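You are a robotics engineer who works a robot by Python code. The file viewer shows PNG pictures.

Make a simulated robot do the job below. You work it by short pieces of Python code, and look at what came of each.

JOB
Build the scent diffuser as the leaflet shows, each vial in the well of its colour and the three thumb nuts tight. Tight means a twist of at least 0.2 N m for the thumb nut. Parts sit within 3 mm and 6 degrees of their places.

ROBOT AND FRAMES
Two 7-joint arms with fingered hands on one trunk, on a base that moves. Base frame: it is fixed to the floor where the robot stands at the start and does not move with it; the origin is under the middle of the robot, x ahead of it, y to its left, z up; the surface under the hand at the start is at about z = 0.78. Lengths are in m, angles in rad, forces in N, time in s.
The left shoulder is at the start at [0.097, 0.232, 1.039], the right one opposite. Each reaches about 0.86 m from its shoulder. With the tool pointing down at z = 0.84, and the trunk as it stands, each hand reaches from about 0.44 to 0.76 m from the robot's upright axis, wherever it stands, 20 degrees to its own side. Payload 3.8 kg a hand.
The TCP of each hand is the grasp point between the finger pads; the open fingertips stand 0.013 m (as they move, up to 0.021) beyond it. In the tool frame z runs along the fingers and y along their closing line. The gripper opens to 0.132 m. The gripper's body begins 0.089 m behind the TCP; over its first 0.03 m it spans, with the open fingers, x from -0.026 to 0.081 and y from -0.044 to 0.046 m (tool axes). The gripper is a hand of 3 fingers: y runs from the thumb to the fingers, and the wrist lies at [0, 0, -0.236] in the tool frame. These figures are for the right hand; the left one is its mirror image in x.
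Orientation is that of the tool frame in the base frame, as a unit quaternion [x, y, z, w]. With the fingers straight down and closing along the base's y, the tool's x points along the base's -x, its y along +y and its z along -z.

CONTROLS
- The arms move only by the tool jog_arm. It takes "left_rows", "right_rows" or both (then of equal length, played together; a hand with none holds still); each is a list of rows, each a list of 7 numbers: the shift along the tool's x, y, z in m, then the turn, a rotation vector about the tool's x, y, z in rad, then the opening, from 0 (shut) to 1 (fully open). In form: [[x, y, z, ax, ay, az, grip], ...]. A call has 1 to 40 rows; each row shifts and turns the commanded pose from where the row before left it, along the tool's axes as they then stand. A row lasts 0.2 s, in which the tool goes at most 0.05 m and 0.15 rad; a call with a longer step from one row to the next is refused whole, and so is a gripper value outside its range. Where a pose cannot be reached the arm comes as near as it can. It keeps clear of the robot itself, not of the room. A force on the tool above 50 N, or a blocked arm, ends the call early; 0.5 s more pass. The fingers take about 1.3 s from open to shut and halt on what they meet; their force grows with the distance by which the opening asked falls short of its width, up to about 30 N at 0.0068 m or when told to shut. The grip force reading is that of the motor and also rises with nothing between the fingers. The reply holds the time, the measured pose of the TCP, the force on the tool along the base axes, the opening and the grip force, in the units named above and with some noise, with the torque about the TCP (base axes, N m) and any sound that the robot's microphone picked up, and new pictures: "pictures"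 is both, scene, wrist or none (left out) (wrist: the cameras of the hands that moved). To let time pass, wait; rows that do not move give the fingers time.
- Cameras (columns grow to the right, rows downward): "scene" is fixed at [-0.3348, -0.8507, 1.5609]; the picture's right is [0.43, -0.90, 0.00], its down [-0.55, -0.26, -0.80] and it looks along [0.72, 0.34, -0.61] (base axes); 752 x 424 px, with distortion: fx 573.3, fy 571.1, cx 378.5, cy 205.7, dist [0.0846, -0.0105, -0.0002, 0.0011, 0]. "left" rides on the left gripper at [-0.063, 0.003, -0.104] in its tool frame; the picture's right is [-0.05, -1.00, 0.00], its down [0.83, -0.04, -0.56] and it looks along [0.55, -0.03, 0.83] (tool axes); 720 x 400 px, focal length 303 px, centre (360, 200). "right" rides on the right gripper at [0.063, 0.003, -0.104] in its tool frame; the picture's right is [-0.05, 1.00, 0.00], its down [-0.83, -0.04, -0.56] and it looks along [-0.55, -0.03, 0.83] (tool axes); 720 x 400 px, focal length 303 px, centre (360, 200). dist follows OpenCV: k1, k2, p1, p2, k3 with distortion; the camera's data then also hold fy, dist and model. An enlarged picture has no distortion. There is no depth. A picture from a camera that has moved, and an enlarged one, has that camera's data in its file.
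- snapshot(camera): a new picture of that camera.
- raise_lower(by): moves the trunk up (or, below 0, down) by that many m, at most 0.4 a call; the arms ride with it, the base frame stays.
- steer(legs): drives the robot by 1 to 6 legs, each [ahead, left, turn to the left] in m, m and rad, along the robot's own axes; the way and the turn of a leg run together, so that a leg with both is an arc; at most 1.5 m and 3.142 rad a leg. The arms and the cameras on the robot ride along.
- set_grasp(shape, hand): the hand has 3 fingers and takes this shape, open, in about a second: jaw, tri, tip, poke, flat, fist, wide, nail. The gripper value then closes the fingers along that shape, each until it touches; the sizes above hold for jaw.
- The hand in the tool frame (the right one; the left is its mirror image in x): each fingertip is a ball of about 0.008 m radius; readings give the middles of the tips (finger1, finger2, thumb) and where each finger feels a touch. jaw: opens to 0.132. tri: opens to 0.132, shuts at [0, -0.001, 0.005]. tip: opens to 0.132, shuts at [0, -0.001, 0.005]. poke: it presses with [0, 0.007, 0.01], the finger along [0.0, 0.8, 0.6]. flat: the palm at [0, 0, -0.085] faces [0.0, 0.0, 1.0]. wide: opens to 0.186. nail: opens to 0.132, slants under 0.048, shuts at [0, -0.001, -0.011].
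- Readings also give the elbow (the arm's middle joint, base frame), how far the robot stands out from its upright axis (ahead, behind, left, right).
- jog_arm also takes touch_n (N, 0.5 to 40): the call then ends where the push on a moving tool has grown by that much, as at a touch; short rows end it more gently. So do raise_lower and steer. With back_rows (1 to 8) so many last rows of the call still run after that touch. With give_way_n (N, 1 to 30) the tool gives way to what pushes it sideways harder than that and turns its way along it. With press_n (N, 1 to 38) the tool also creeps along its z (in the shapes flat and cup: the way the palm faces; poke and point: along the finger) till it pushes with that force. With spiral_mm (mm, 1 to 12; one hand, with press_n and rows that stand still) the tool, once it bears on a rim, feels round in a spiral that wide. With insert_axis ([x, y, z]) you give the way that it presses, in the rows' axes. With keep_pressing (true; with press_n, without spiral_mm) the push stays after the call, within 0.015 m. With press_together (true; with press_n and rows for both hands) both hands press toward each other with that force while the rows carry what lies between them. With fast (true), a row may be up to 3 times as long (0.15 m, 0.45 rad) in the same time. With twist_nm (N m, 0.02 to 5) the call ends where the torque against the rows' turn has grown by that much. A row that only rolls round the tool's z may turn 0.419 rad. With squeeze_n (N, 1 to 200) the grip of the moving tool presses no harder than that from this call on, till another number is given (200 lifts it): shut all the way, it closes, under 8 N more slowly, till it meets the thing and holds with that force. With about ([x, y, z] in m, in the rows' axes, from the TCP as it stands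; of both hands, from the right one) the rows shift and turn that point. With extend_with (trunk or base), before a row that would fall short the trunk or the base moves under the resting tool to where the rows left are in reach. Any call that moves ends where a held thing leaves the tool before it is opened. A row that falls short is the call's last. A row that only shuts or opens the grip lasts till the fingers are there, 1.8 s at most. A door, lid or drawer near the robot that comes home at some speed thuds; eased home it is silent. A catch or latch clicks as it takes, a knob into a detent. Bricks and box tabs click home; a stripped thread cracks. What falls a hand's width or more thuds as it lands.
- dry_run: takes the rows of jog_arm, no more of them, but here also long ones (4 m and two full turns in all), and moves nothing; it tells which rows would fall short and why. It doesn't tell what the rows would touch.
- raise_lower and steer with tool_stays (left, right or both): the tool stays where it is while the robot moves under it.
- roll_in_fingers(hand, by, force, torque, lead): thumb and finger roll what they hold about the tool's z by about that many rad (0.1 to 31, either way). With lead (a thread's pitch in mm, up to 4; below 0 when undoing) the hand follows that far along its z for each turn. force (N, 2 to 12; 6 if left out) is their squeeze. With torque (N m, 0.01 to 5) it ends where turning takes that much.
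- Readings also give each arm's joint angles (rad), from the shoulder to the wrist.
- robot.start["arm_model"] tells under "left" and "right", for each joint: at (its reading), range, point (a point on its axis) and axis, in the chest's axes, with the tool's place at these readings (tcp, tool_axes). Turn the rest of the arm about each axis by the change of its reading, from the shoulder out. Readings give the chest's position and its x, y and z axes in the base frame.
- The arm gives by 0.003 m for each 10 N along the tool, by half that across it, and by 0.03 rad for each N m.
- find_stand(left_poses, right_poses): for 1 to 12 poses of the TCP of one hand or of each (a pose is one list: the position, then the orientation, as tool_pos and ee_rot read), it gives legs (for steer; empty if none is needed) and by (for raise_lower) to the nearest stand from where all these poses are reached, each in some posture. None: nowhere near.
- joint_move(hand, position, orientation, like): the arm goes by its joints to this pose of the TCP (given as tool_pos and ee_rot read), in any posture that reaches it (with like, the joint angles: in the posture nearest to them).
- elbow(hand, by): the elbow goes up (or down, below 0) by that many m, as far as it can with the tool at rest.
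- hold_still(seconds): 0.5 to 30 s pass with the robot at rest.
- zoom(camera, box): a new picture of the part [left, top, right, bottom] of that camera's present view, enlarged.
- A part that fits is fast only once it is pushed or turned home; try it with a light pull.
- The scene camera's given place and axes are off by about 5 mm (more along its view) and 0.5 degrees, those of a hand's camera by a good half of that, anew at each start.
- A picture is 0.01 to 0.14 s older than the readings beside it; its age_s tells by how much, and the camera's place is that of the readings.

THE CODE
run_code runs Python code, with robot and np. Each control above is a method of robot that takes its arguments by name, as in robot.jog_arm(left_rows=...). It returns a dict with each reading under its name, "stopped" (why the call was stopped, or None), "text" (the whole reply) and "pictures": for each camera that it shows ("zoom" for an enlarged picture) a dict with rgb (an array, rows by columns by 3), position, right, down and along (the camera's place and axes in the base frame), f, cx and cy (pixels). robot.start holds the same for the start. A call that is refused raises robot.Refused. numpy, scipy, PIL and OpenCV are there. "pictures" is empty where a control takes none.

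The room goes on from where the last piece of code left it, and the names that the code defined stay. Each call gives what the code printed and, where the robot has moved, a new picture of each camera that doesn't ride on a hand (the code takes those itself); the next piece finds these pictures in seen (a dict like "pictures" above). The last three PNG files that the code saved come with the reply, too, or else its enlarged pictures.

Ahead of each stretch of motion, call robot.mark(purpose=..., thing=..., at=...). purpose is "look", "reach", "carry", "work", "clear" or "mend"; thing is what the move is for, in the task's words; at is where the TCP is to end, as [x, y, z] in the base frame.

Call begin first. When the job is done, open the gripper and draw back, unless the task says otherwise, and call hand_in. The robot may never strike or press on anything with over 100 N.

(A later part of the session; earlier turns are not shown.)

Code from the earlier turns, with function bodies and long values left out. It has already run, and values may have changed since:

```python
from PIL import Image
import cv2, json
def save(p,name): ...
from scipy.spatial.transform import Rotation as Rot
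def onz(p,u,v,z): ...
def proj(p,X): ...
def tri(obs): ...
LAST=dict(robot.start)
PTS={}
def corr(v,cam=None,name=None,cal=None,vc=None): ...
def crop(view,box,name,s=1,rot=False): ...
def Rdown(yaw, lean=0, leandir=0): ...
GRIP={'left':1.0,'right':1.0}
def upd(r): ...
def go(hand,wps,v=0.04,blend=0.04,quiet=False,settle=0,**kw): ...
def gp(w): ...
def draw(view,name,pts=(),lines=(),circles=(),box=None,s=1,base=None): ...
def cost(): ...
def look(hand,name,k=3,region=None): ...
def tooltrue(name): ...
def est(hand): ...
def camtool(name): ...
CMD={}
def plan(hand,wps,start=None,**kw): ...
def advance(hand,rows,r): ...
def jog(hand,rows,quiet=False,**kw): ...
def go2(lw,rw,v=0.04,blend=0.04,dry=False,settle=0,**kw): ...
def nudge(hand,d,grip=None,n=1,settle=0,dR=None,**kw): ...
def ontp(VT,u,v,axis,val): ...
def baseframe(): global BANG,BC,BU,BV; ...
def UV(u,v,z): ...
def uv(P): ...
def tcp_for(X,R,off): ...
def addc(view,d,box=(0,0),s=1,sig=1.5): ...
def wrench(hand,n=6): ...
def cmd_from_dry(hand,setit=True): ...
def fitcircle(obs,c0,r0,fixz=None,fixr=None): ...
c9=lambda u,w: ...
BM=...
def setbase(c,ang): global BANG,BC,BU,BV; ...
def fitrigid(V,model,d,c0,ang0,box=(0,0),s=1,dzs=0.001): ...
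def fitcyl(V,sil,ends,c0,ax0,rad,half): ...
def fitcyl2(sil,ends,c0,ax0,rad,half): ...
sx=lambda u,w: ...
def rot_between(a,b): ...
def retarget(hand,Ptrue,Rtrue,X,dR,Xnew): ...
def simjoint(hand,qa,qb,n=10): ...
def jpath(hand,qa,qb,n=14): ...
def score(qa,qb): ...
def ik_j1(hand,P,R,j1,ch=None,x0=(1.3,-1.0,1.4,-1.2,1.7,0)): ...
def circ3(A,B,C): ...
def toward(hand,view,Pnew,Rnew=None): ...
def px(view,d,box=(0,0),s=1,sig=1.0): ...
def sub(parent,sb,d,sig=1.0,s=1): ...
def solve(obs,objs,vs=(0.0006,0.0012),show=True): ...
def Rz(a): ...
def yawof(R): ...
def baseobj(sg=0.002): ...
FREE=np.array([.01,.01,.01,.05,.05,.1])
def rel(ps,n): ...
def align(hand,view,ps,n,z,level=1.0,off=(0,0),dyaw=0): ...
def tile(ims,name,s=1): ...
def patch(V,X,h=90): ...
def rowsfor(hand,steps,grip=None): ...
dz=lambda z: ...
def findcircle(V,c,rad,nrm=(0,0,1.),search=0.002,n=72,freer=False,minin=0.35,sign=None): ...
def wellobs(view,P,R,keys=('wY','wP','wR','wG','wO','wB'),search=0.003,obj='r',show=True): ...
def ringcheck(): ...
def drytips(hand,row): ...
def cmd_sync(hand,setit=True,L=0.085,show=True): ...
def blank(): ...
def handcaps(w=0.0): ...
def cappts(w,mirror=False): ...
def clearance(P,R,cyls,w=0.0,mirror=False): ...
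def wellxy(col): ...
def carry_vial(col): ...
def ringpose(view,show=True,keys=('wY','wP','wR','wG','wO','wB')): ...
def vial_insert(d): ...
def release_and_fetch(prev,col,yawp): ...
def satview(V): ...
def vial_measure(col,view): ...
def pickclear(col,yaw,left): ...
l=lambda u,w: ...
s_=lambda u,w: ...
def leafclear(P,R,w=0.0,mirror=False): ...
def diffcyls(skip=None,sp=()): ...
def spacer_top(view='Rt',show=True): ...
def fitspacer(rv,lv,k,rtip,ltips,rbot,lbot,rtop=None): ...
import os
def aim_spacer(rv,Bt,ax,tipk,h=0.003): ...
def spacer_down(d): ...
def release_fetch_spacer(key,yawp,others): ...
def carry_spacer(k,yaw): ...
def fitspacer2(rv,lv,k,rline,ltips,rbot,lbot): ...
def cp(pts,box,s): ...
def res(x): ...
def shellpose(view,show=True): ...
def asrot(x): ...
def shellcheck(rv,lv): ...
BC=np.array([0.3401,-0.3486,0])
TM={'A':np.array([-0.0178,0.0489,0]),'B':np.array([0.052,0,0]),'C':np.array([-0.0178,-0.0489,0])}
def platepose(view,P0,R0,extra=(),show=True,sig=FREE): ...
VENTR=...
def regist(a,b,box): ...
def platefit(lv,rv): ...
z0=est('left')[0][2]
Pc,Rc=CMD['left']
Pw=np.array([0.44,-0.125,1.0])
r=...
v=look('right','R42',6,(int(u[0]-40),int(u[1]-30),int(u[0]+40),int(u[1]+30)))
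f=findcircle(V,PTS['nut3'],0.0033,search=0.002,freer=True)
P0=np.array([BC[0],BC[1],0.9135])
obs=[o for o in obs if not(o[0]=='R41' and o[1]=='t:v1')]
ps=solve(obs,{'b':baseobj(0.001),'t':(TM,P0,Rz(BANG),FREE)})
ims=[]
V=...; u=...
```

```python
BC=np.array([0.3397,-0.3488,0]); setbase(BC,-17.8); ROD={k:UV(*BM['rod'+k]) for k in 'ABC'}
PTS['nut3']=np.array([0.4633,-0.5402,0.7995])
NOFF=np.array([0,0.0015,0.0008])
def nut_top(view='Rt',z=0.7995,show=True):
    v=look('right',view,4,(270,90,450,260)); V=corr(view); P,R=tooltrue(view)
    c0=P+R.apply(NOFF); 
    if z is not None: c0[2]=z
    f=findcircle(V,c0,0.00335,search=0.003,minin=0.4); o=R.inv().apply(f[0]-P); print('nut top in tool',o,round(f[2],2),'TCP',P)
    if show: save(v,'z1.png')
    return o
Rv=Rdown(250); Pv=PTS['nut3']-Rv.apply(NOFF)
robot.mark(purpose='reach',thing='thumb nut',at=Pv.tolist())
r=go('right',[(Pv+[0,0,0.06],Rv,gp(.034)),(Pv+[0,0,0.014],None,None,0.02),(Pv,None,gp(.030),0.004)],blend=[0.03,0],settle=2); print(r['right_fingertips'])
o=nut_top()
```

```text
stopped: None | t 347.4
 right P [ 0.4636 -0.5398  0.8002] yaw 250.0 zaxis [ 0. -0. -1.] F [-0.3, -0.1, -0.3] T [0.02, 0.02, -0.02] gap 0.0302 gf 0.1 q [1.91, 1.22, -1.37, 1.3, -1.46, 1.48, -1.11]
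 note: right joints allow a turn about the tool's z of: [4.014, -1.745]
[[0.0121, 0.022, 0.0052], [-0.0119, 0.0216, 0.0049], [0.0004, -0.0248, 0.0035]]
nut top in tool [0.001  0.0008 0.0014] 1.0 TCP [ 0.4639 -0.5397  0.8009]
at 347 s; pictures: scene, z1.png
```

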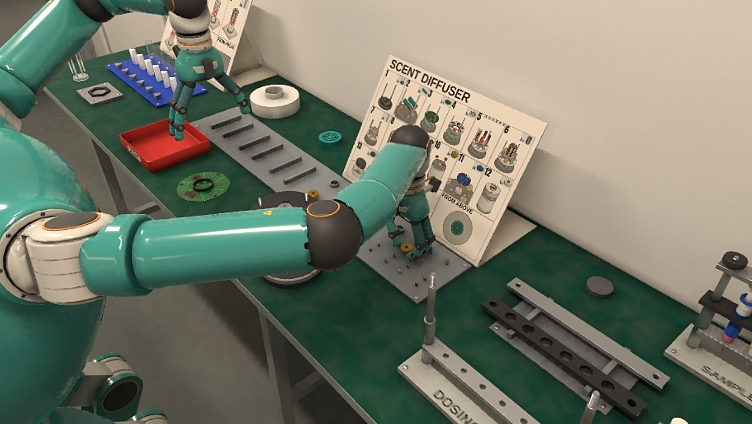

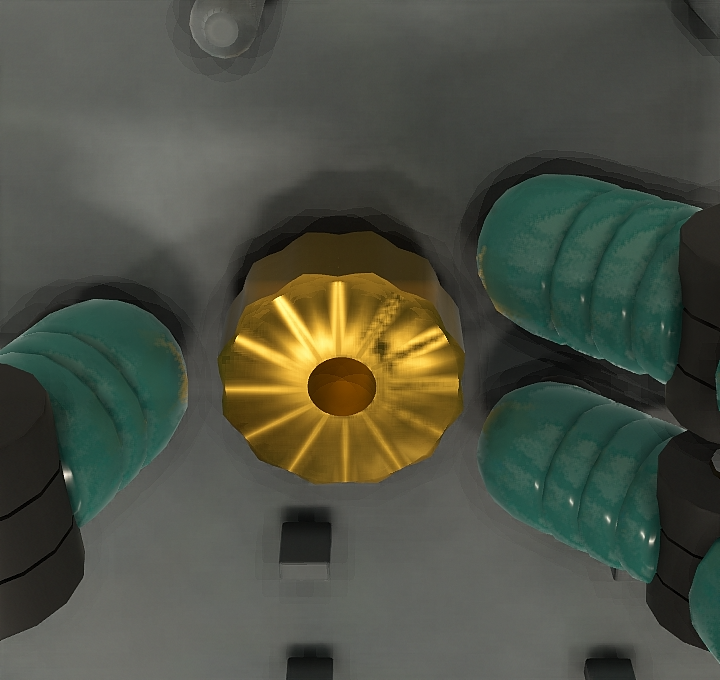

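```python
r=jog('right',[[0.0007,-0.0004,0.001,0,0,0,gp(.026)]]+[[0]*6+[gp(.009)]]*2,squeeze_n=8); print(r['right_fingertips'],r.get('right_touch'))
o=nut_top()
```

```text
stopped: None | t 348.5
 right P [ 0.4644 -0.5384  0.7999] yaw 250.0 zaxis [ 0.     0.002 -1.   ] F [0.0, -0.4, 1.6] T [-0.03, -0.02, 0.01] gap 0.0191 gf 7.6 q [1.91, 1.21, -1.37, 1.3, -1.46, 1.48, -1.11]
 note: right joints allow a turn about the tool's z of: [4.014, -1.745]
[[0.012, 0.0169, 0.0046], [-0.0116, 0.0175, 0.0045], [-0.0002, -0.0189, 0.0036]] [[0.0093, 0.0126, 0.0084], [-0.0091, 0.0109, 0.0055], [0.0008, -0.0107, 0.0052]]
nut top in tool [0.0007 0.0021 0.0006] 1.0 TCP [ 0.4644 -0.5386  0.8001]
at 348 s; pictures: scene, z1.png
```

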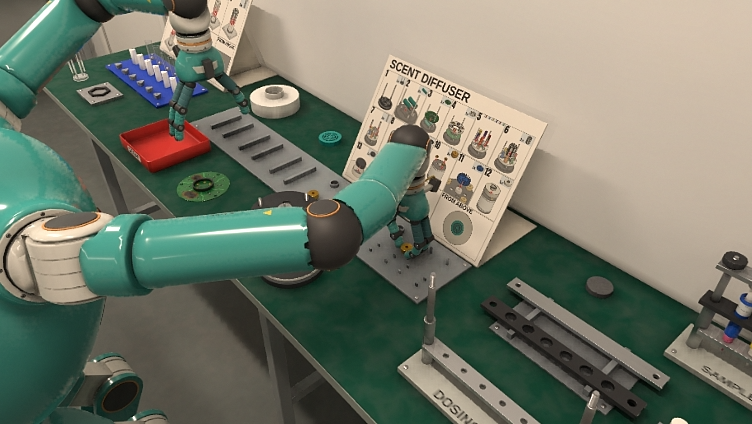

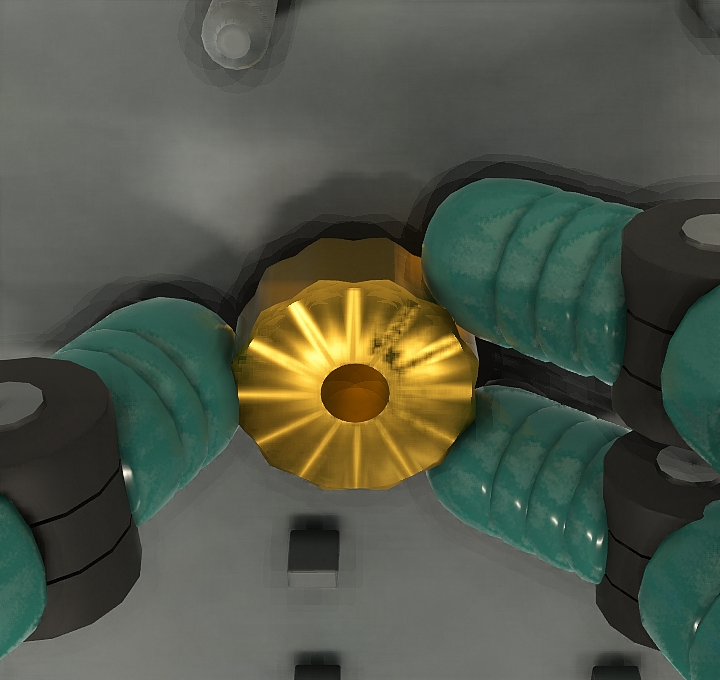

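```python
NH=0.0135
def carry_nut(k,yaw,o,yaw0):
    Pc,Rc=CMD['right']; Rw=Rdown(yaw); Ph=ROD[k]+[0,0,0.005+NH]-Rw.apply(o)
    robot.mark(purpose='carry',thing='thumb nut',at=[float(Ph[0]),float(Ph[1]),0.943])
    mid=Pc*0.62+Ph*0.38; mid[2]=0.975
    wps=[(Pc+[0,0,0.012],None,None,0.008),(Pc+[0,0,0.10],Rdown(yaw0+0.12*(yaw-yaw0)),None),(mid,Rdown(yaw0+0.55*(yaw-yaw0)),None),(np.array([Ph[0],Ph[1],0.975]),Rw,None),(Ph,None,None,0.006)]
    r=go('right',wps,v=0.035,blend=[0,0.05,0.04,0.015],settle=2); print(r['right_fingertips'],r.get('right_touch'))
carry_nut('C',345,o,250)
v=look('right','R43',4,(220,60,500,330)); save(v,'z1.png')
v=look('left','L29',6,(280,250,440,400)); save(v,'z2.png')
```

```text
stopped: None | t 353.2
 right P [ 0.3049 -0.3916  0.9482] yaw 344.6 zaxis [-0.002  0.003 -1.   ] F [-0.1, -0.5, -0.3] T [0.02, -0.03, 0.01] gap 0.019 gf 7.4 q [2.09, 1.55, -1.08, 2.14, -1.16, 1.75, -2.14]
 note: right joints allow a turn about the tool's z of: [5.236, -0.873]
[[0.012, 0.0169, 0.0046], [-0.0121, 0.0161, 0.0052], [-0.0003, -0.017, 0.0039]] [[0.0073, 0.0118, 0.0053], [-0.0086, 0.0102, 0.0055], [0.0008, -0.01, 0.0039]]
at 353 s; pictures: scene, z1.png, z2.png
```

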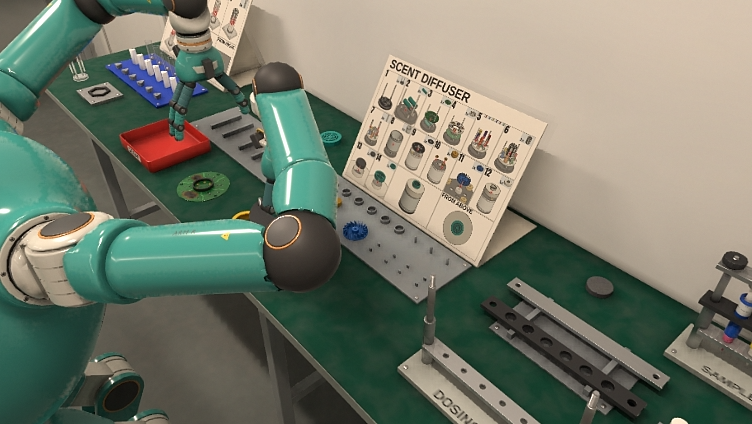

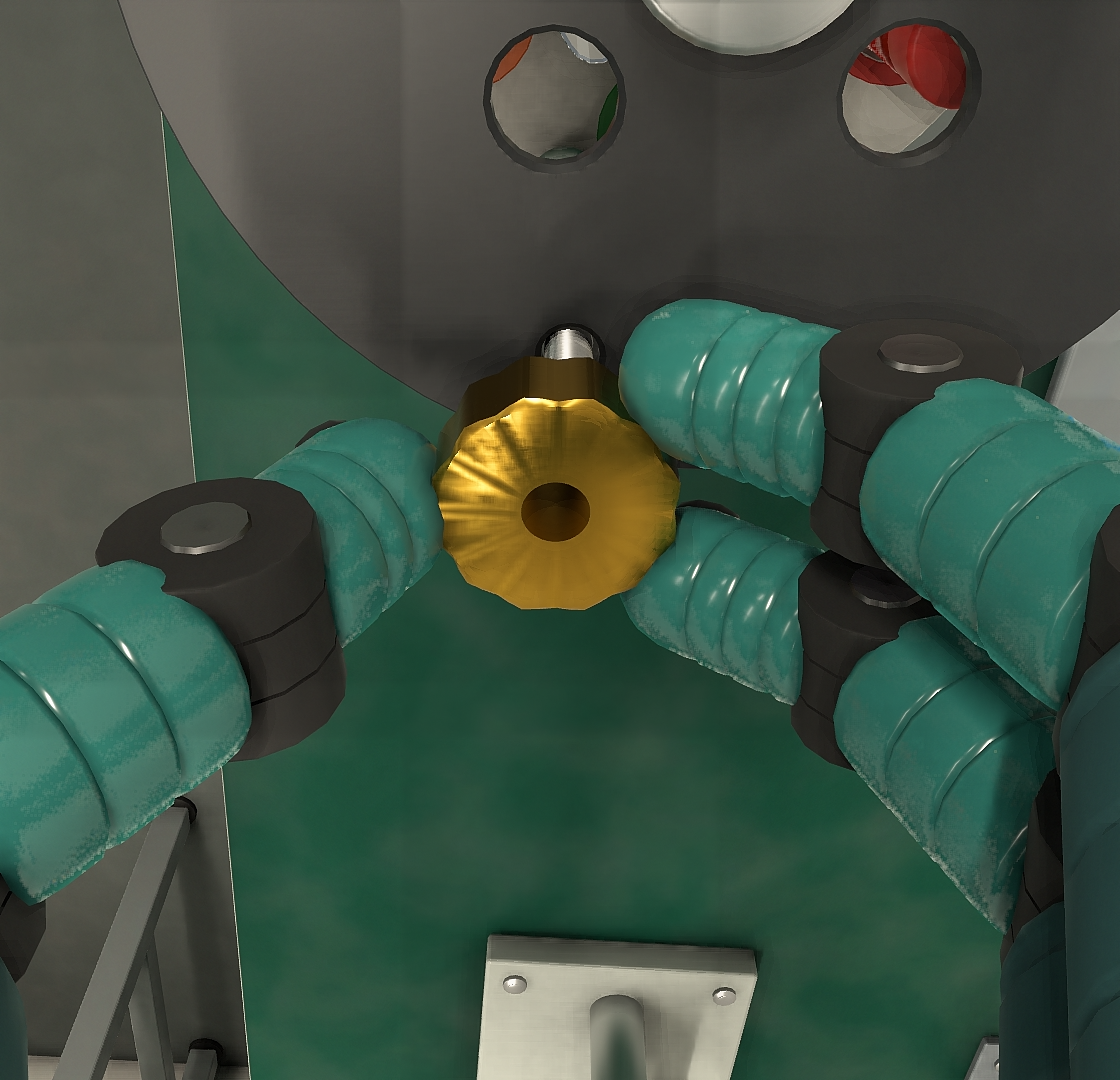

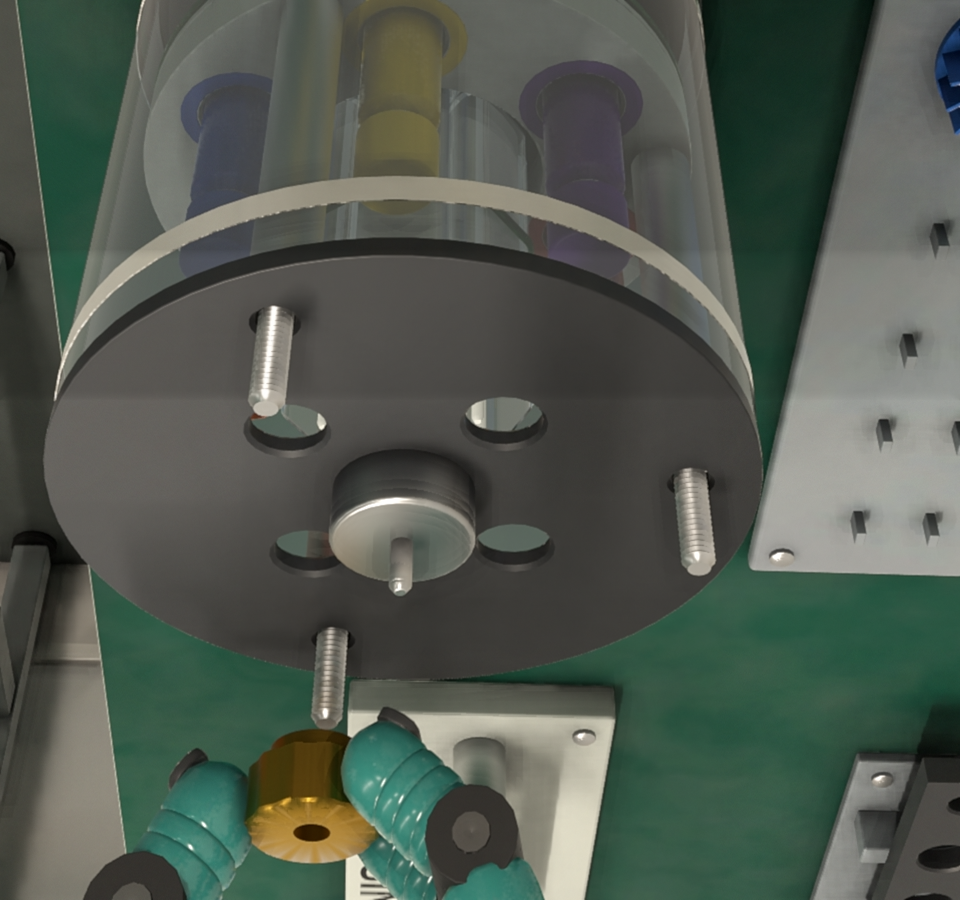

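```python
TP0=np.array([BC[0],BC[1],0.913]); TPR=Rz(BANG+0.4)
DM=dict(BM); DM.update({k:Rz(0.4).apply(TM[k])+[0,0,0.913] for k in ('v0','v1','v2','v3','A','B','C')}); DM['shaft']=np.array([0,0,0.9318])
def diffobs(view,keys=('v0','v1','v2','v3'),rods='ABC',search=0.003):
    V=corr(view); obs=[]; RB=Rz(BANG)
    for k in keys:
        g=findcircle(V,BC+RB.apply(DM[k]),VENTR,search=search)
        if g is not None and g[2]>0.6: u,w=proj(V,g[0])[0]; obs.append((view,'b:'+k,u,w,1.0))
    for k in rods:
        g=findcircle(V,BC+RB.apply(DM['rod'+k]),0.002,search=0.002)
        if g is not None and g[2]>0.6: u,w=proj(V,g[0])[0]; obs.append((view,'b:rod'+k,u,w,1.0))
    print(view,[o[1] for o in obs]); return obs
def nutfit(rv,lv,k,o,extra=[]):
    P,R=tooltrue(rv); c0=P+R.apply(o); obs=diffobs(rv,rods='')+diffobs(lv)+extra
    for vw in (rv,lv):
        V=corr(vw); g=findcircle(V,c0,0.00335,search=0.003,minin=0.4); u,w=proj(V,g[0])[0]; obs.append((vw,'n:top',u,w,0.8)); print(vw,'bore',round(u,1),round(w,1),round(g[2],2))
    ps=solve(obs,{'b':(DM,)+baseobj(0.0007)[1:],'n':({'top':np.zeros(3)},c0,Rz(0),np.array([.003,.003,.0007,1e-3,1e-3,1e-3]))})
    tip=ps['b'][0]+ps['b'][1].apply(DM['rod'+k]); d=ps['n'][0]-tip; print('nut top - rod tip',(d*1000).round(2),'base',ps['b'][0],yawof(ps['b'][1])); 
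    return d,ps
d,ps=nutfit('R43','L29','C',o)
N=ps['n'][0]
draw('L29','z1.png',circles=[(N,.0125),(N-dz(0.0105),.0125),(N-dz(NH),.008),(N-d,.002)],box=(220,660,420,880),s=4)
draw('R43','z2.png',circles=[(N,.0125),(N-dz(0.0105),.0125),(N-d-dz(0.0163),.003)],box=(420,300,720,620),s=3)
```

```text
R43 ['b:v2']
L29 ['b:v0', 'b:v1', 'b:v2', 'b:v3', 'b:rodA', 'b:rodB', 'b:rodC']
R43 bore 555.2 512.1 1.0
L29 bore 311.2 832.4 1.0
rms 0.36 [] {'L29': [0.5, 0.1, -0.1, -0.3, 0.0, 0.6], 'R43': [-0.9, 0.0, -0.1, -0.0, 0.4, -0.1]}
nut top - rod tip [-1.73 -0.59 18.66] base [ 0.34   -0.3489  0.    ] -17.833267248305773
at 353 s; pictures: z1.png, z2.png
```

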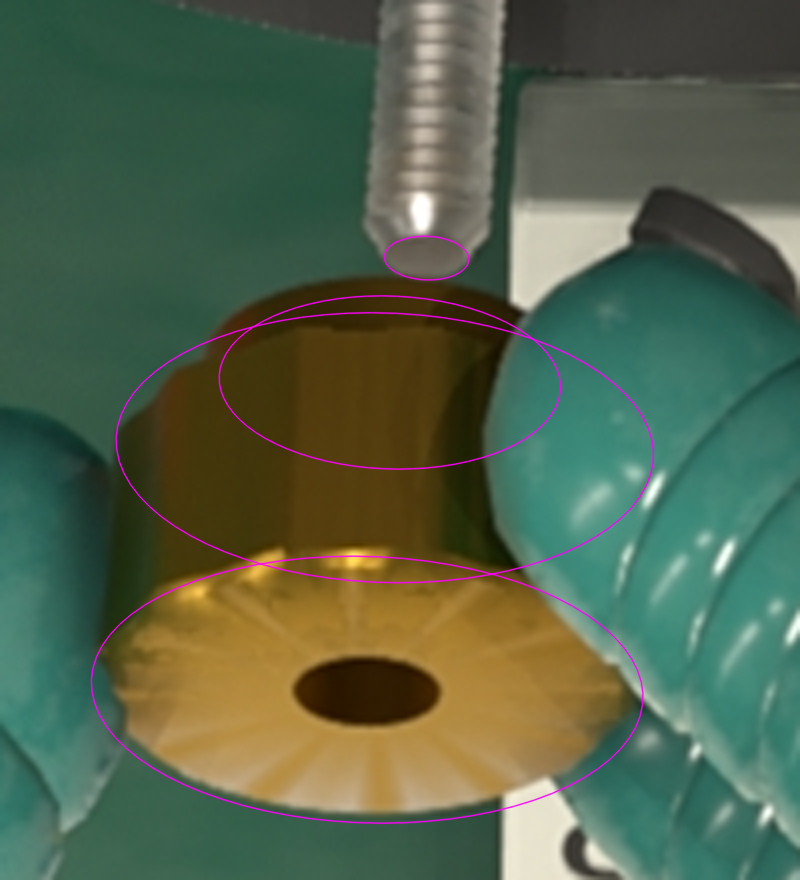

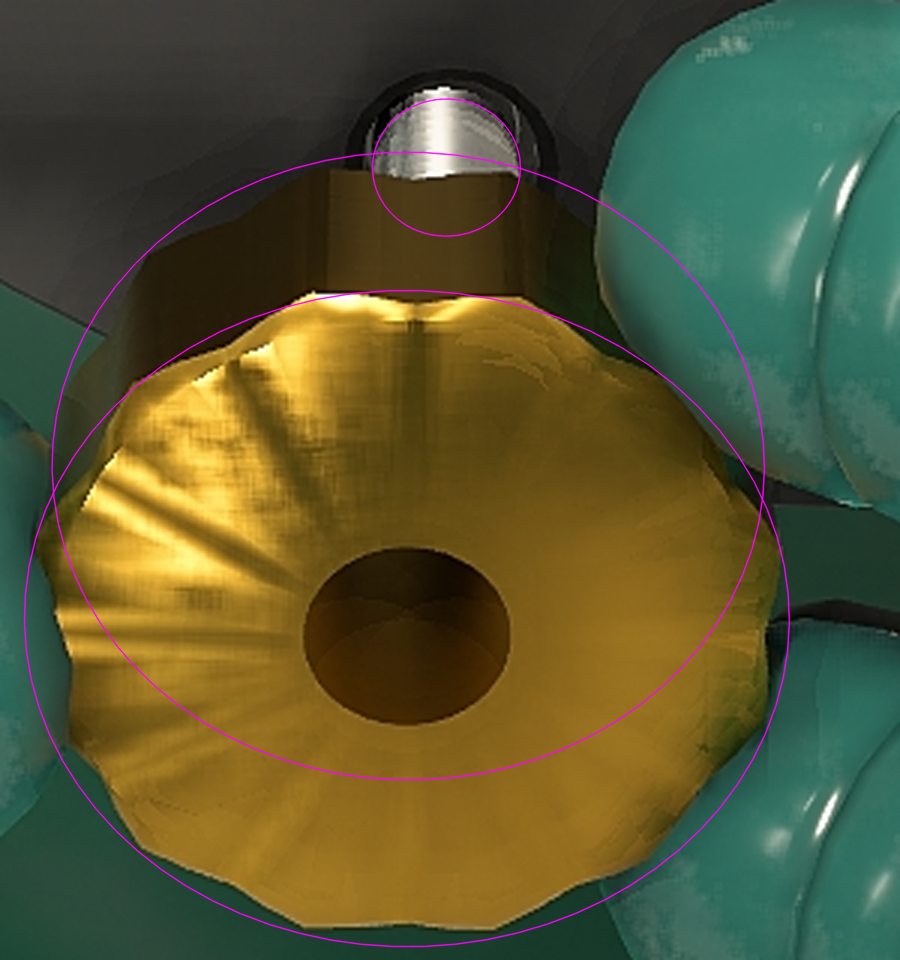

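```python
NH=0.014
z0=est('right')[0][2]
r=jog('right',rowsfor('right',[np.array([-d[0]*.6,-d[1]*.6,-0.0007]),np.array([-d[0]*.4,-d[1]*.4,-0.001]),dz(-0.001),dz(-0.001)]+[dz(-0.0012)]*9),touch_n=3); P=est('right')[0]; print('went',z0-P[2],P,r.get('right_touch'))
v=look('right','R43',4,(220,40,500,270)); save(v,'z1.png')
v=look('left','L29',6,(280,250,440,400)); crop('L29',(200,580,480,880),'z2.png',3)
d,ps=nutfit('R43','L29','C',o)
```

```text
stopped: None | t 356.3
 right P [ 0.307  -0.3899  0.9338] yaw 344.6 zaxis [-0.002  0.003 -1.   ] F [-2.1, -1.5, 0.5] T [0.02, 0.0, 0.01] gap 0.0184 gf 8.3 q [2.06, 1.55, -1.09, 2.15, -1.19, 1.72, -2.14]
 note: right joints allow a turn about the tool's z of: [5.236, -0.873]
went 0.015286459792917206 [ 0.3075 -0.3896  0.9341] [[0.0087, 0.0116, 0.0046], [-0.0094, 0.0098, 0.0055], [0.0015, -0.0096, 0.0033]]
R43 ['b:v2', 'b:v3']
L29 ['b:v0', 'b:v1', 'b:v2', 'b:v3', 'b:rodA', 'b:rodB', 'b:rodC']
R43 bore 555.8 594.3 1.0
L29 bore 327.0 744.0 1.0
rms 2.33 [('L29', 'b:rodC', np.float64(7.5))] {'L29': [0.6, 0.4, -0.3, -0.2, 0.3, 0.5], 'R43': [-0.9, -0.1, 0.2, -0.1, 0.2, -0.1]}
nut top - rod tip [0.57 0.56 4.15] base [ 0.34   -0.3493  0.    ] -17.6708733815815
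at 356 s; pictures: scene, z1.png, z2.png
```

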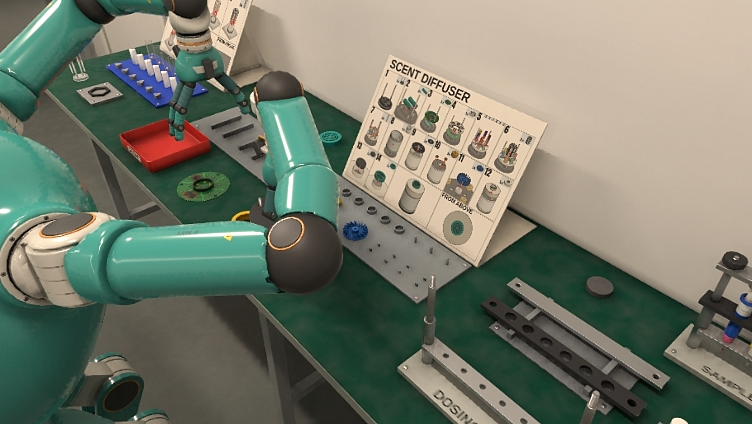

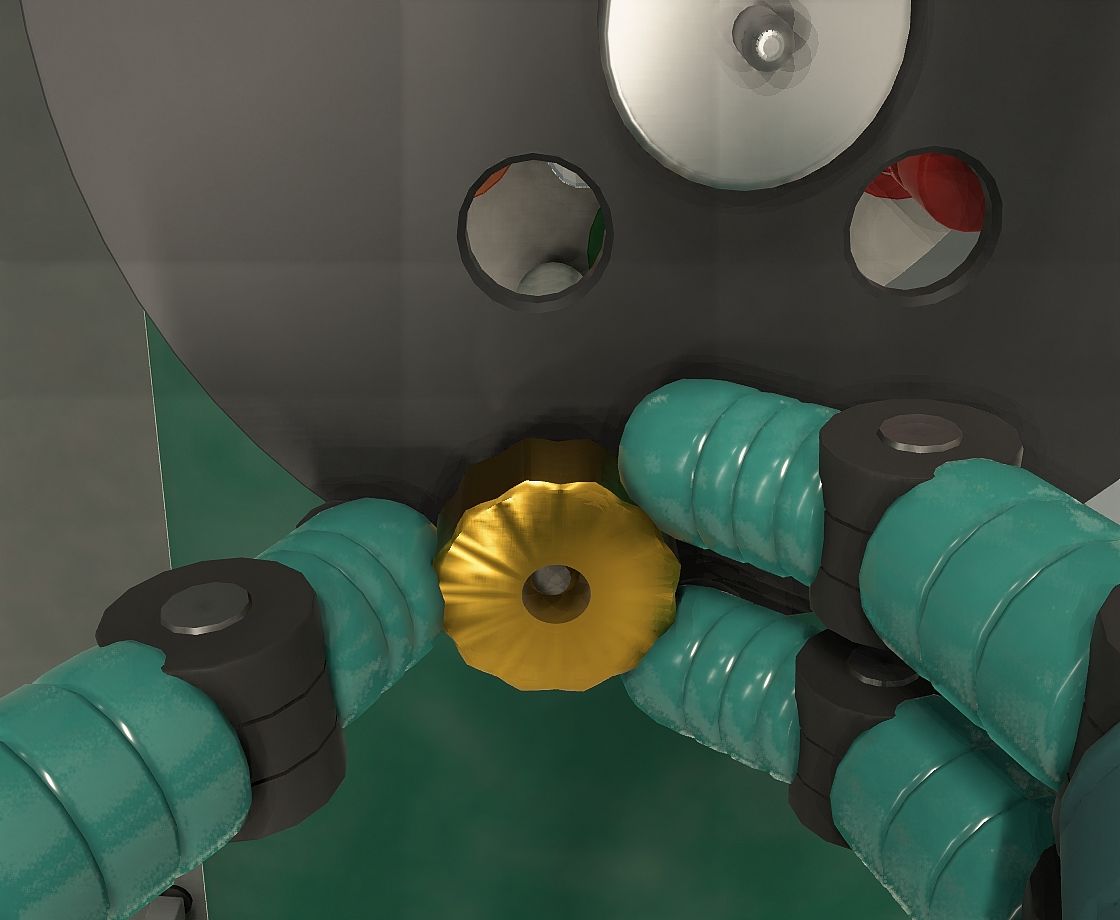

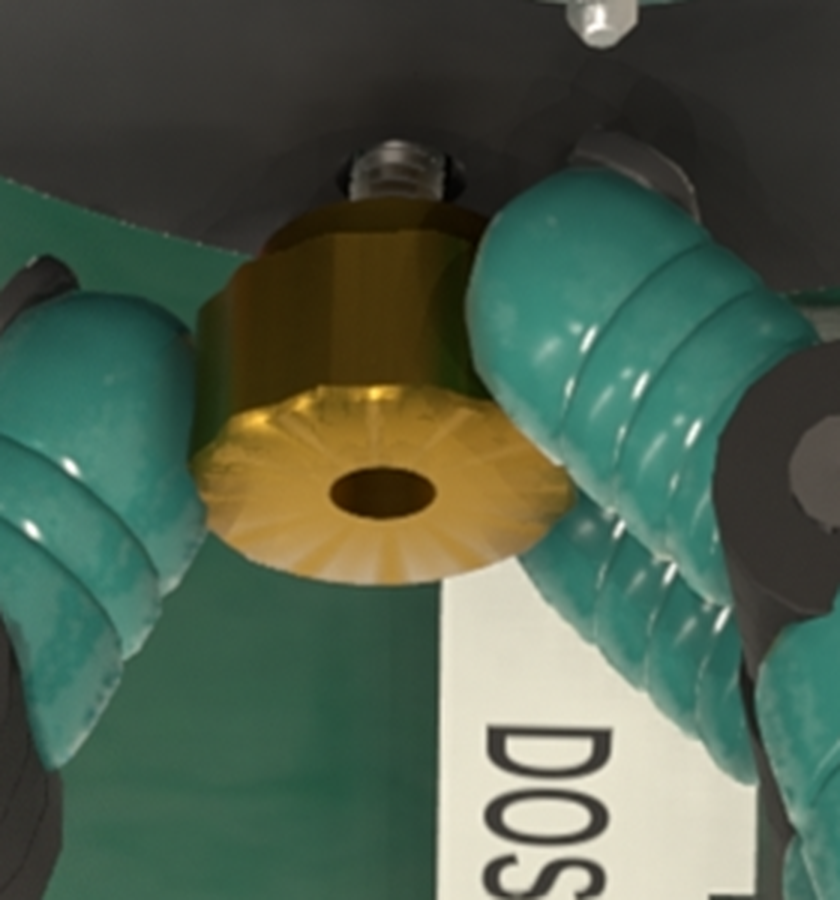

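```python
z0=est('right')[0][2]
r=jog('right',rowsfor('right',[np.array([-0.0005,-0.0004,-0.0003])]+[dz(-0.0008)]*8),touch_n=3.5); P=est('right')[0]; print('went',z0-P[2],P,r.get('right_touch')); print(r['text'][-400:])
v=look('right','R43',4,(220,40,500,270)); save(v,'z1.png')
v=look('left','L29',6,(280,250,440,400)); crop('L29',(200,580,480,880),'z2.png',3)
```

```text
stopped: stopped in row 9 (right hand): the force on the tool changed by as much as was asked; the commanded pose now lies on the row's line, as far along as the tool got | t 358.7
 right P [ 0.3065 -0.391   0.9316] yaw 344.6 zaxis [ 0.     0.003 -1.   ] F [0.9, -0.4, 1.5] T [-0.03, -0.1, 0.0] gap 0.0185 gf 8.0 q [2.09, 1.56, -1.13, 2.16, -1.19, 1.7, -2.15]
 note: right joints allow a turn about the tool's z of: [5.236, -0.873] / stopped in row 9 (right hand): the force on the tool changed by as much as was asked; the commanded pose now lies on the row's line, as far along as the tool got
went 0.0020177336382448674 [ 0.3061 -0.391   0.932 ] [[0.008, 0.0116, 0.0049], [-0.009, 0.0101, 0.0054], [0.0016, -0.0097, 0.0032]]
p): [-0.329, 0.153]
robot x, y, heading: [0.019, -0.0019, -0.403]
stands out: [0.52, 0.282, 0.396, 0.563]
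chest position: [0.0641, -0.0241, 1.0283]
chest axes: [[0.7921, -0.3352, -0.5101], [0.3897, 0.9209, 0.0], [0.4697, -0.1988, 0.8601]]
stopped in row 9 (right hand): the force on the tool changed by as much as was asked; the commanded pose now lies on the row's line, as far along as the tool got
at 359 s; pictures: scene, z1.png, z2.png
```

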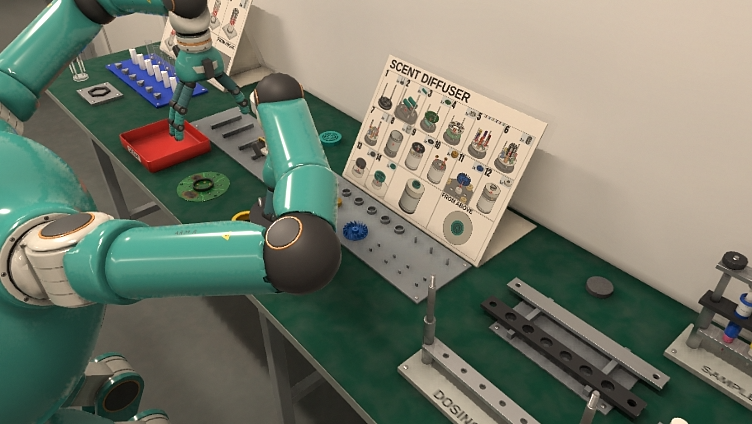

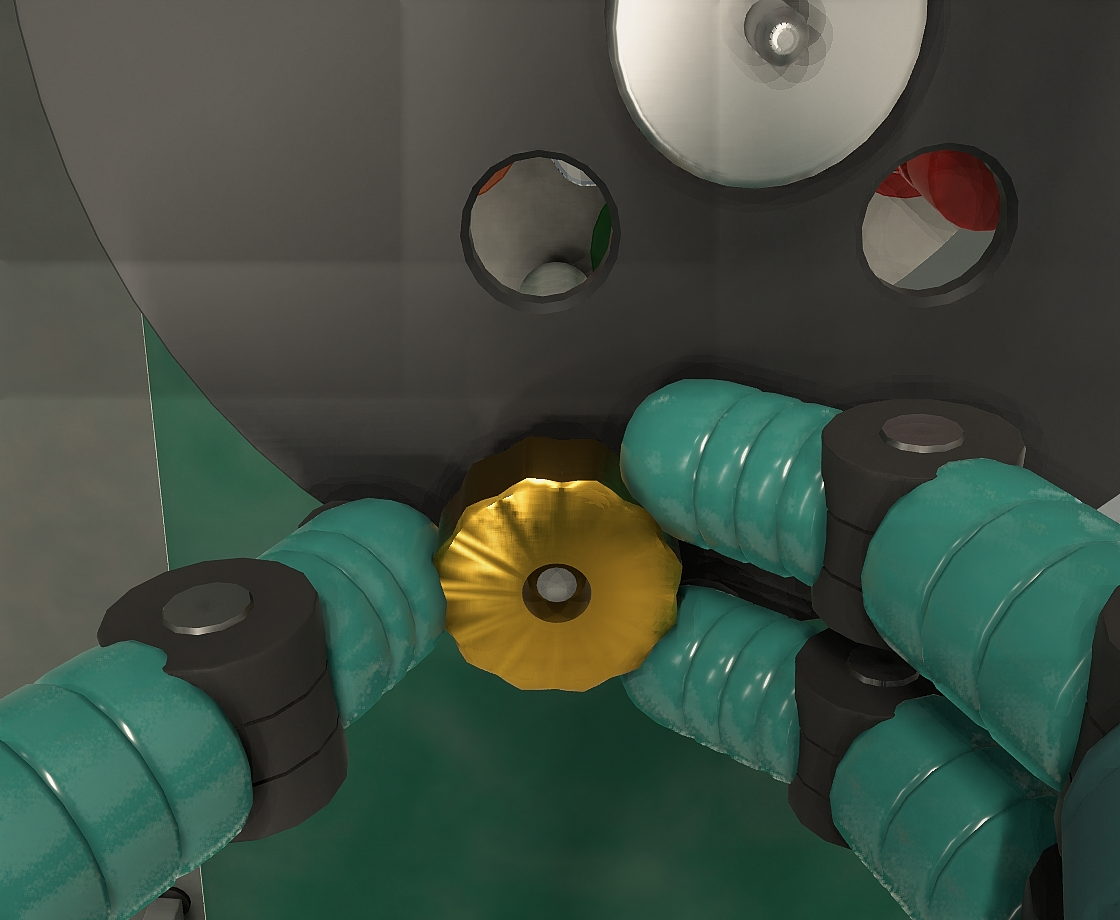

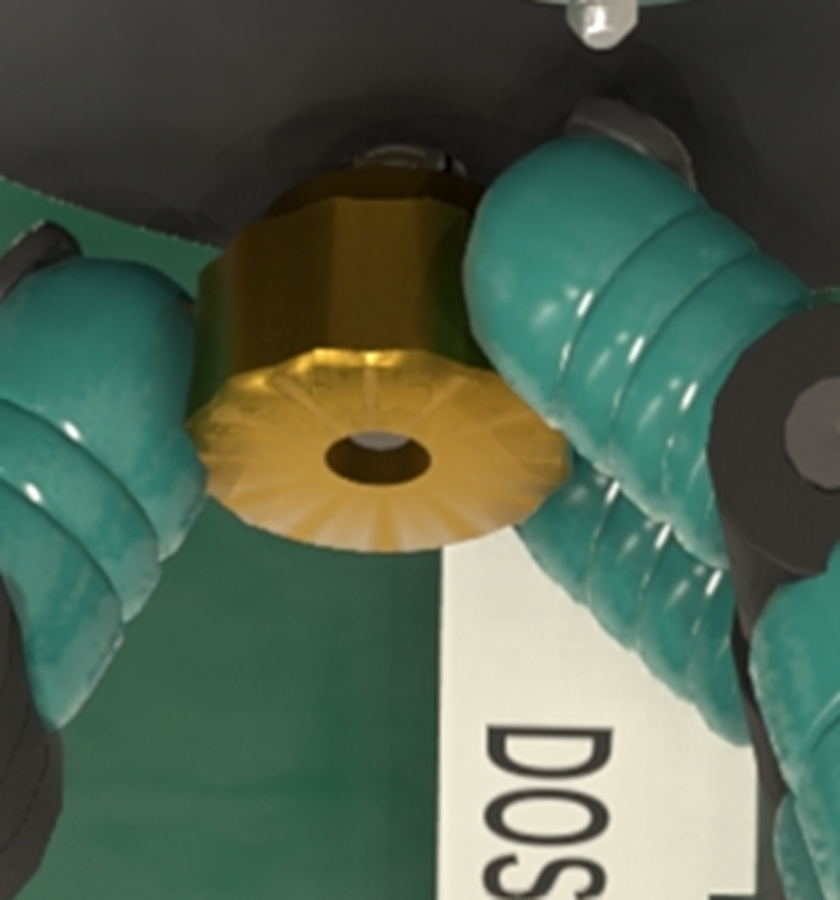

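```python
robot.mark(purpose='work',thing='thumb nut',at=[float(ROD['C'][0]),float(ROD['C'][1]),0.928])
t0=LAST['clock']
r=upd(robot.roll_in_fingers(hand='right',by=6.3,force=6,torque=0.12,lead=1.0)); print(r['text']); print(r['clock']-t0)
v=look('right','R43',4,(220,40,500,270)); save(v,'z1.png')
v=look('left','L29',6,(280,250,440,400)); save(v,'z2.png')
```

```text
clock: 377.3
left_tool_pos: [0.4395, -0.1267, 1.0014]
left_ee_rot: [-0.546, 0.838, 0.0, -0.001]
left_force: [-0.6, -0.1, -0.9]
left_mean force: [0.07, -0.12, 0.17]
left_wrist_torque: [-0.03, -0.04, 0.03]
left_finger_gap: 0.1311
left_finger_force: 0.2
left_shape: wide
left_fingertips: [[-0.0117, 0.0732, 0.0064], [0.0122, 0.0737, 0.0065], [0.0, -0.0742, 0.0042]]
left_joint angles: [2.423, 0.958, -1.257, 1.806, -1.115, 1.731, 1.428]
left_elbow: [0.4945, 0.1625, 1.1788]
right_tool_pos: [0.3095, -0.3903, 0.9291]
right_ee_rot: [-0.602, 0.799, 0.002, 0.002]
right_force: [-0.5, -0.7, -0.2]
right_mean force: [-0.18, 0.1, 0.09]
right_wrist_torque: [0.04, 0.0, -0.01]
right_finger_gap: 0.0263
right_finger_force: 0.1
right_shape: tip
right_fingertips: [[0.0123, 0.0215, 0.0043], [-0.0122, 0.0208, 0.0063], [0.0, -0.0236, 0.0038]]
right_joint angles: [1.812, 1.48, -0.801, 2.145, -1.243, 1.817, 1.047]
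right_elbow: [0.0842, -0.5688, 1.0832]
trunk travel left (down, up): [-0.329, 0.153]
robot x, y, heading: [0.019, -0.0019, -0.403]
stands out: [0.52, 0.281, 0.396, 0.564]
chest position: [0.064, -0.0227, 1.0326]
chest axes: [[0.7944, -0.3362, -0.5059], [0.3897, 0.9209, 0.0], [0.4659, -0.1972, 0.8626]]
fingers rolled: 6.301
strokes: 3
18.600000000000023
at 377 s; pictures: scene, z1.png, z2.png
```

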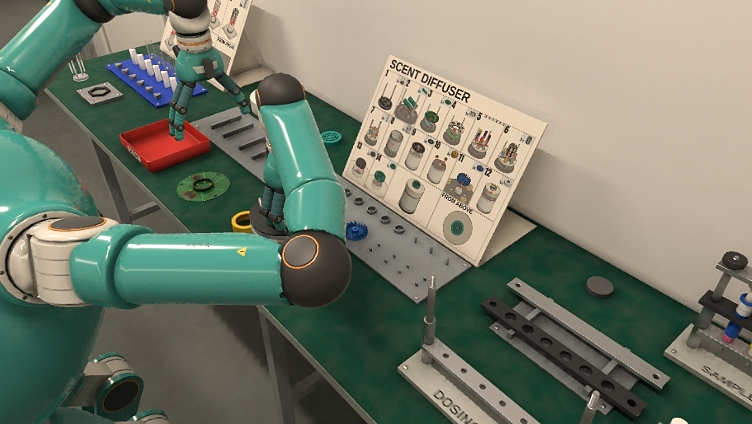

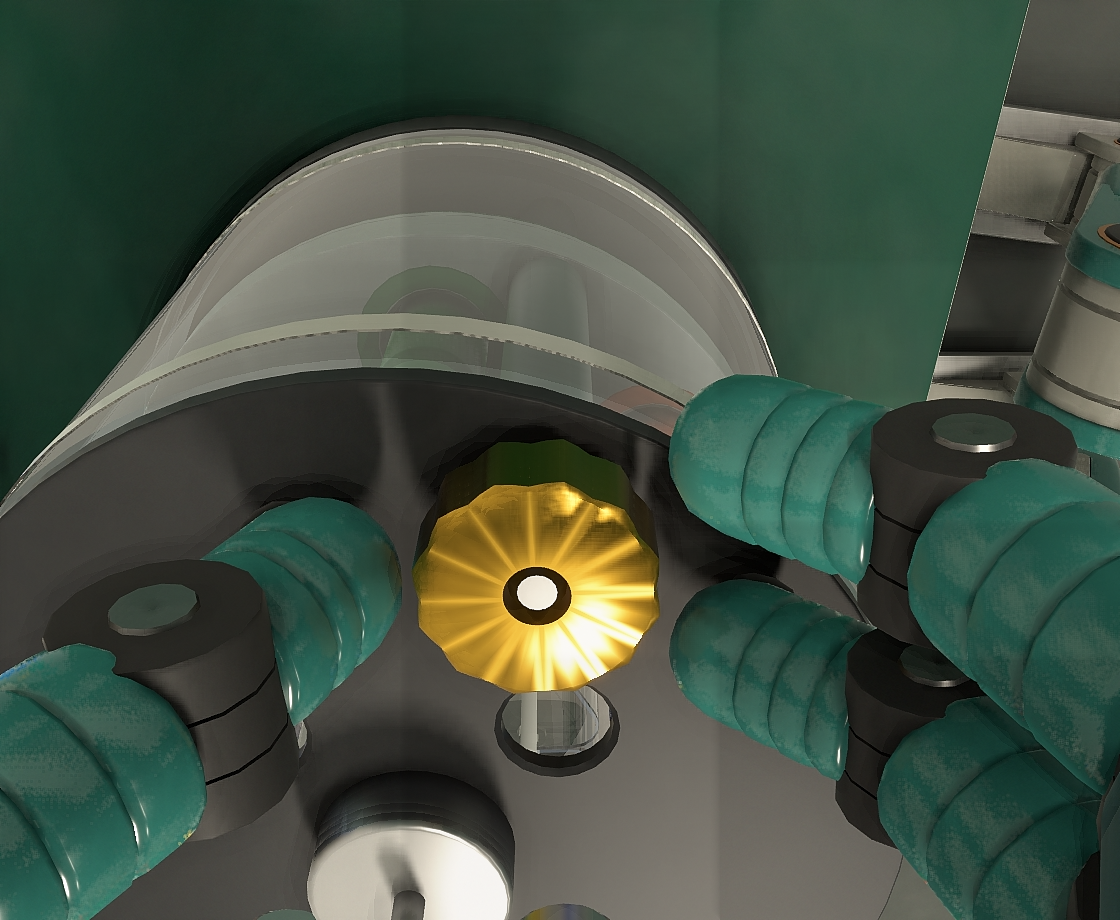

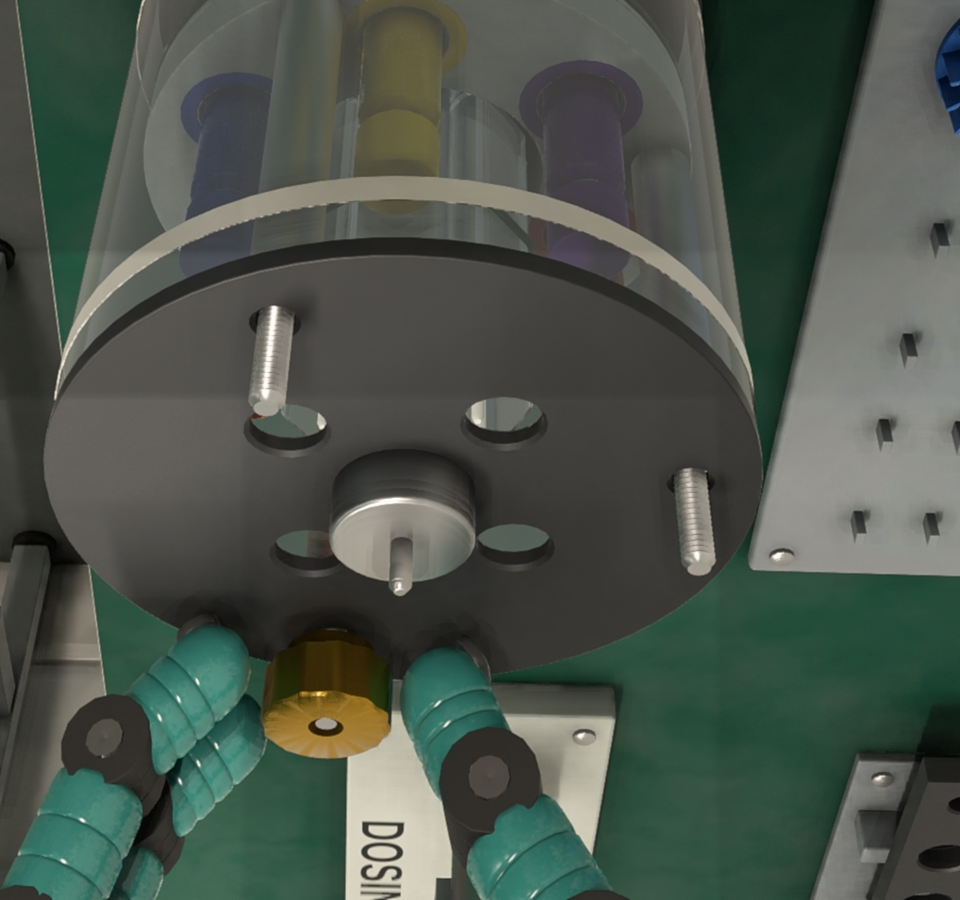

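```python
cmd_sync('right'); GRIP['right']=gp(0.026)
V=corr('R43'); P,R=tooltrue('R43'); g=findcircle(V,np.array([ROD['C'][0],ROD['C'][1],0.9302]),0.00335,search=0.003); print('nut in tool',R.inv().apply(g[0]-P),g[0],P)
for rows,kw in (([[0,0,0,0,0,-0.4,0.2]]*9,{}),([[0,0,0.00006,0,0,-0.4,0.2]]*9,{}),([[0,0,0,0,0,-0.4,0.2]]*9,{'about':[0,0.0016,0]})):
    try: print(robot.dry_run(right_rows=rows,**kw)['text'][:200])
    except Exception as e: print('refused',e)
for z in (0.928,0.9295,0.931):
  for w in (0.0,0.003,0.004):
    c=[]
    for yaw in range(0,360,5):
        R_=Rdown(yaw); c.append(clearance(np.array([*ROD['B'][:2],z])-R_.apply([0,0.0015,0]),R_,[(BC[0],BC[1],0.9325,0.002),(BC[0],BC[1],0.9226,0.013)],w))
    print(z,w,round(min(c),4),int(np.argmin(c))*5)
blank()
```

```text
cmd [ 0.3081 -0.3907  0.9306] yaw 163.84 z [ 0.0019  0.0049 -1.    ] n 13 res 0.32 | was [ 0.3061 -0.391   0.932 ] yaw 344.61 z [ 0.0017  0.0031 -1.    ]
nut in tool [0.0008 0.0004 0.    ] [ 0.3081 -0.3906  0.9302] [ 0.3087 -0.3899  0.9302]
every row is in reach
right fingertips at the last pose, as now bent (base frame): [[0.328, -0.375, 0.926], [0.331, -0.399, 0.925], [0.286, -0.395, 0.927]]
every row is in reach
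right fingertips at the last pose, as now bent (base frame): [[0.328, -0.375, 0.925], [0.331, -0.399, 0.924], [0.286, -0.395, 0.926]]
every row is in reach
right fingertips at the last pose, as now bent (base frame): [[0.325, -0.375, 0.926], [0.328, -0.399, 0.925], [0.283, -0.395, 0.927]]
0.928 0.0 0.0059 185
0.928 0.003 0.0041 185
0.928 0.004 0.0035 185
0.9295 0.0 0.007 185
0.9295 0.003 0.0052 185
0.9295 0.004 0.0044 180
0.931 0.0 0.0082 135
0.931 0.003 0.006 180
0.931 0.004 0.0052 180
at 377 s; pictures: scene, z0.png
```

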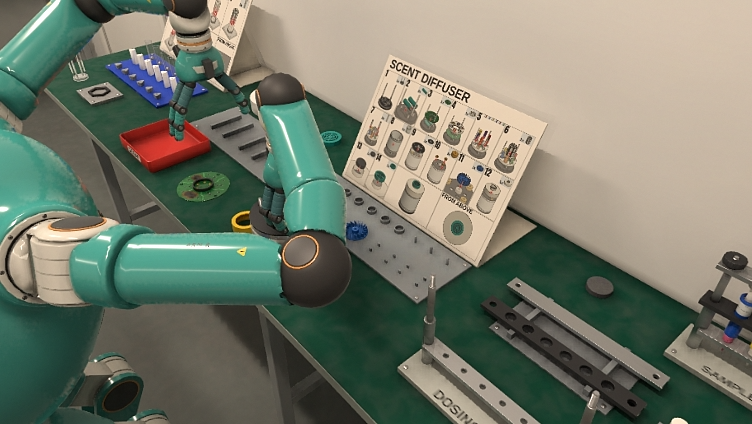

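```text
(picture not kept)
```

```python
NC=np.array([0.0,0.0016,0.0])
def rollrows(ang,g,dzz=0.0,step=0.40):
    # eased turn about the tool's z
    n=int(np.ceil(abs(ang)/step+0.9)); wts=np.ones(n); 
    if n>2: wts[0]=0.55; wts[-1]=0.55
    wts/=wts.sum(); return [[0,0,float(dzz*x),0,0,float(ang*x),g] for x in wts]
def jog_about(rows,c=NC,**kw):
    r=upd(robot.jog_arm(right_rows=rows,about=[float(x) for x in c],**kw)); GRIP['right']=rows[-1][6]
    if r['stopped']: cmd_sync('right',show=False)
    else:
        P,R=CMD['right']; X=P+R.apply(c)
        for row in rows: X=X+R.apply(row[:3]); R=R*Rot.from_rotvec(row[3:6])
        CMD['right']=(X-R.apply(c),R)
    return r
def st(r): 
    P=np.array(r['right_tool_pos']); print('stop',r['stopped'],'t',r['clock'],'P',P,'F',r['right_force'],'T',r['right_wrist_torque'],'gap',r['right_finger_gap'],'gf',r['right_finger_force'],'q',np.round(r['right_joint angles'],2).tolist(),r.get('heard'))
Pc,Rc=CMD['right']; nutc=np.array([0.3079,-0.3904,Pc[2]]); sh=Rc.inv().apply(nutc-Rc.apply(NC)-Pc); print(sh)
rows=rollrows(-3.6,gp(.027)); rows=[[float(sh[0]),float(sh[1]),0.0008,0,0,-0.1,gp(.027)]]+rows
try:
    r=jog_about(rows+[[0]*6+[gp(.027)]]); st(r)
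except robot.Refused as e: print('refused',e)
v=look('right','R43',4,(270,90,450,260)); V=corr('R43'); P,R=tooltrue('R43'); g=findcircle(V,np.array([ROD['C'][0],ROD['C'][1],0.9302]),0.00335,search=0.003); print('nut in tool',R.inv().apply(g[0]-P),g[0],P,CMD['right'][0]); save(v,'z1.png')
```

```text
[-0.0002 -0.0014  0.    ]
stop None t 380.0 P [ 0.309  -0.3907  0.9292] F [-0.2, -0.2, -0.6] T [-0.01, 0.01, 0.04] gap 0.0262 gf 0.0 q [1.72, 1.44, -0.69, 2.14, -1.26, 1.87, -2.63] None
nut in tool [ 0.0006  0.0012 -0.0007] [ 0.3091 -0.3895  0.9302] [ 0.3081 -0.3904  0.9295] [ 0.3064 -0.3908  0.9298]
at 380 s; pictures: scene, z1.png
```

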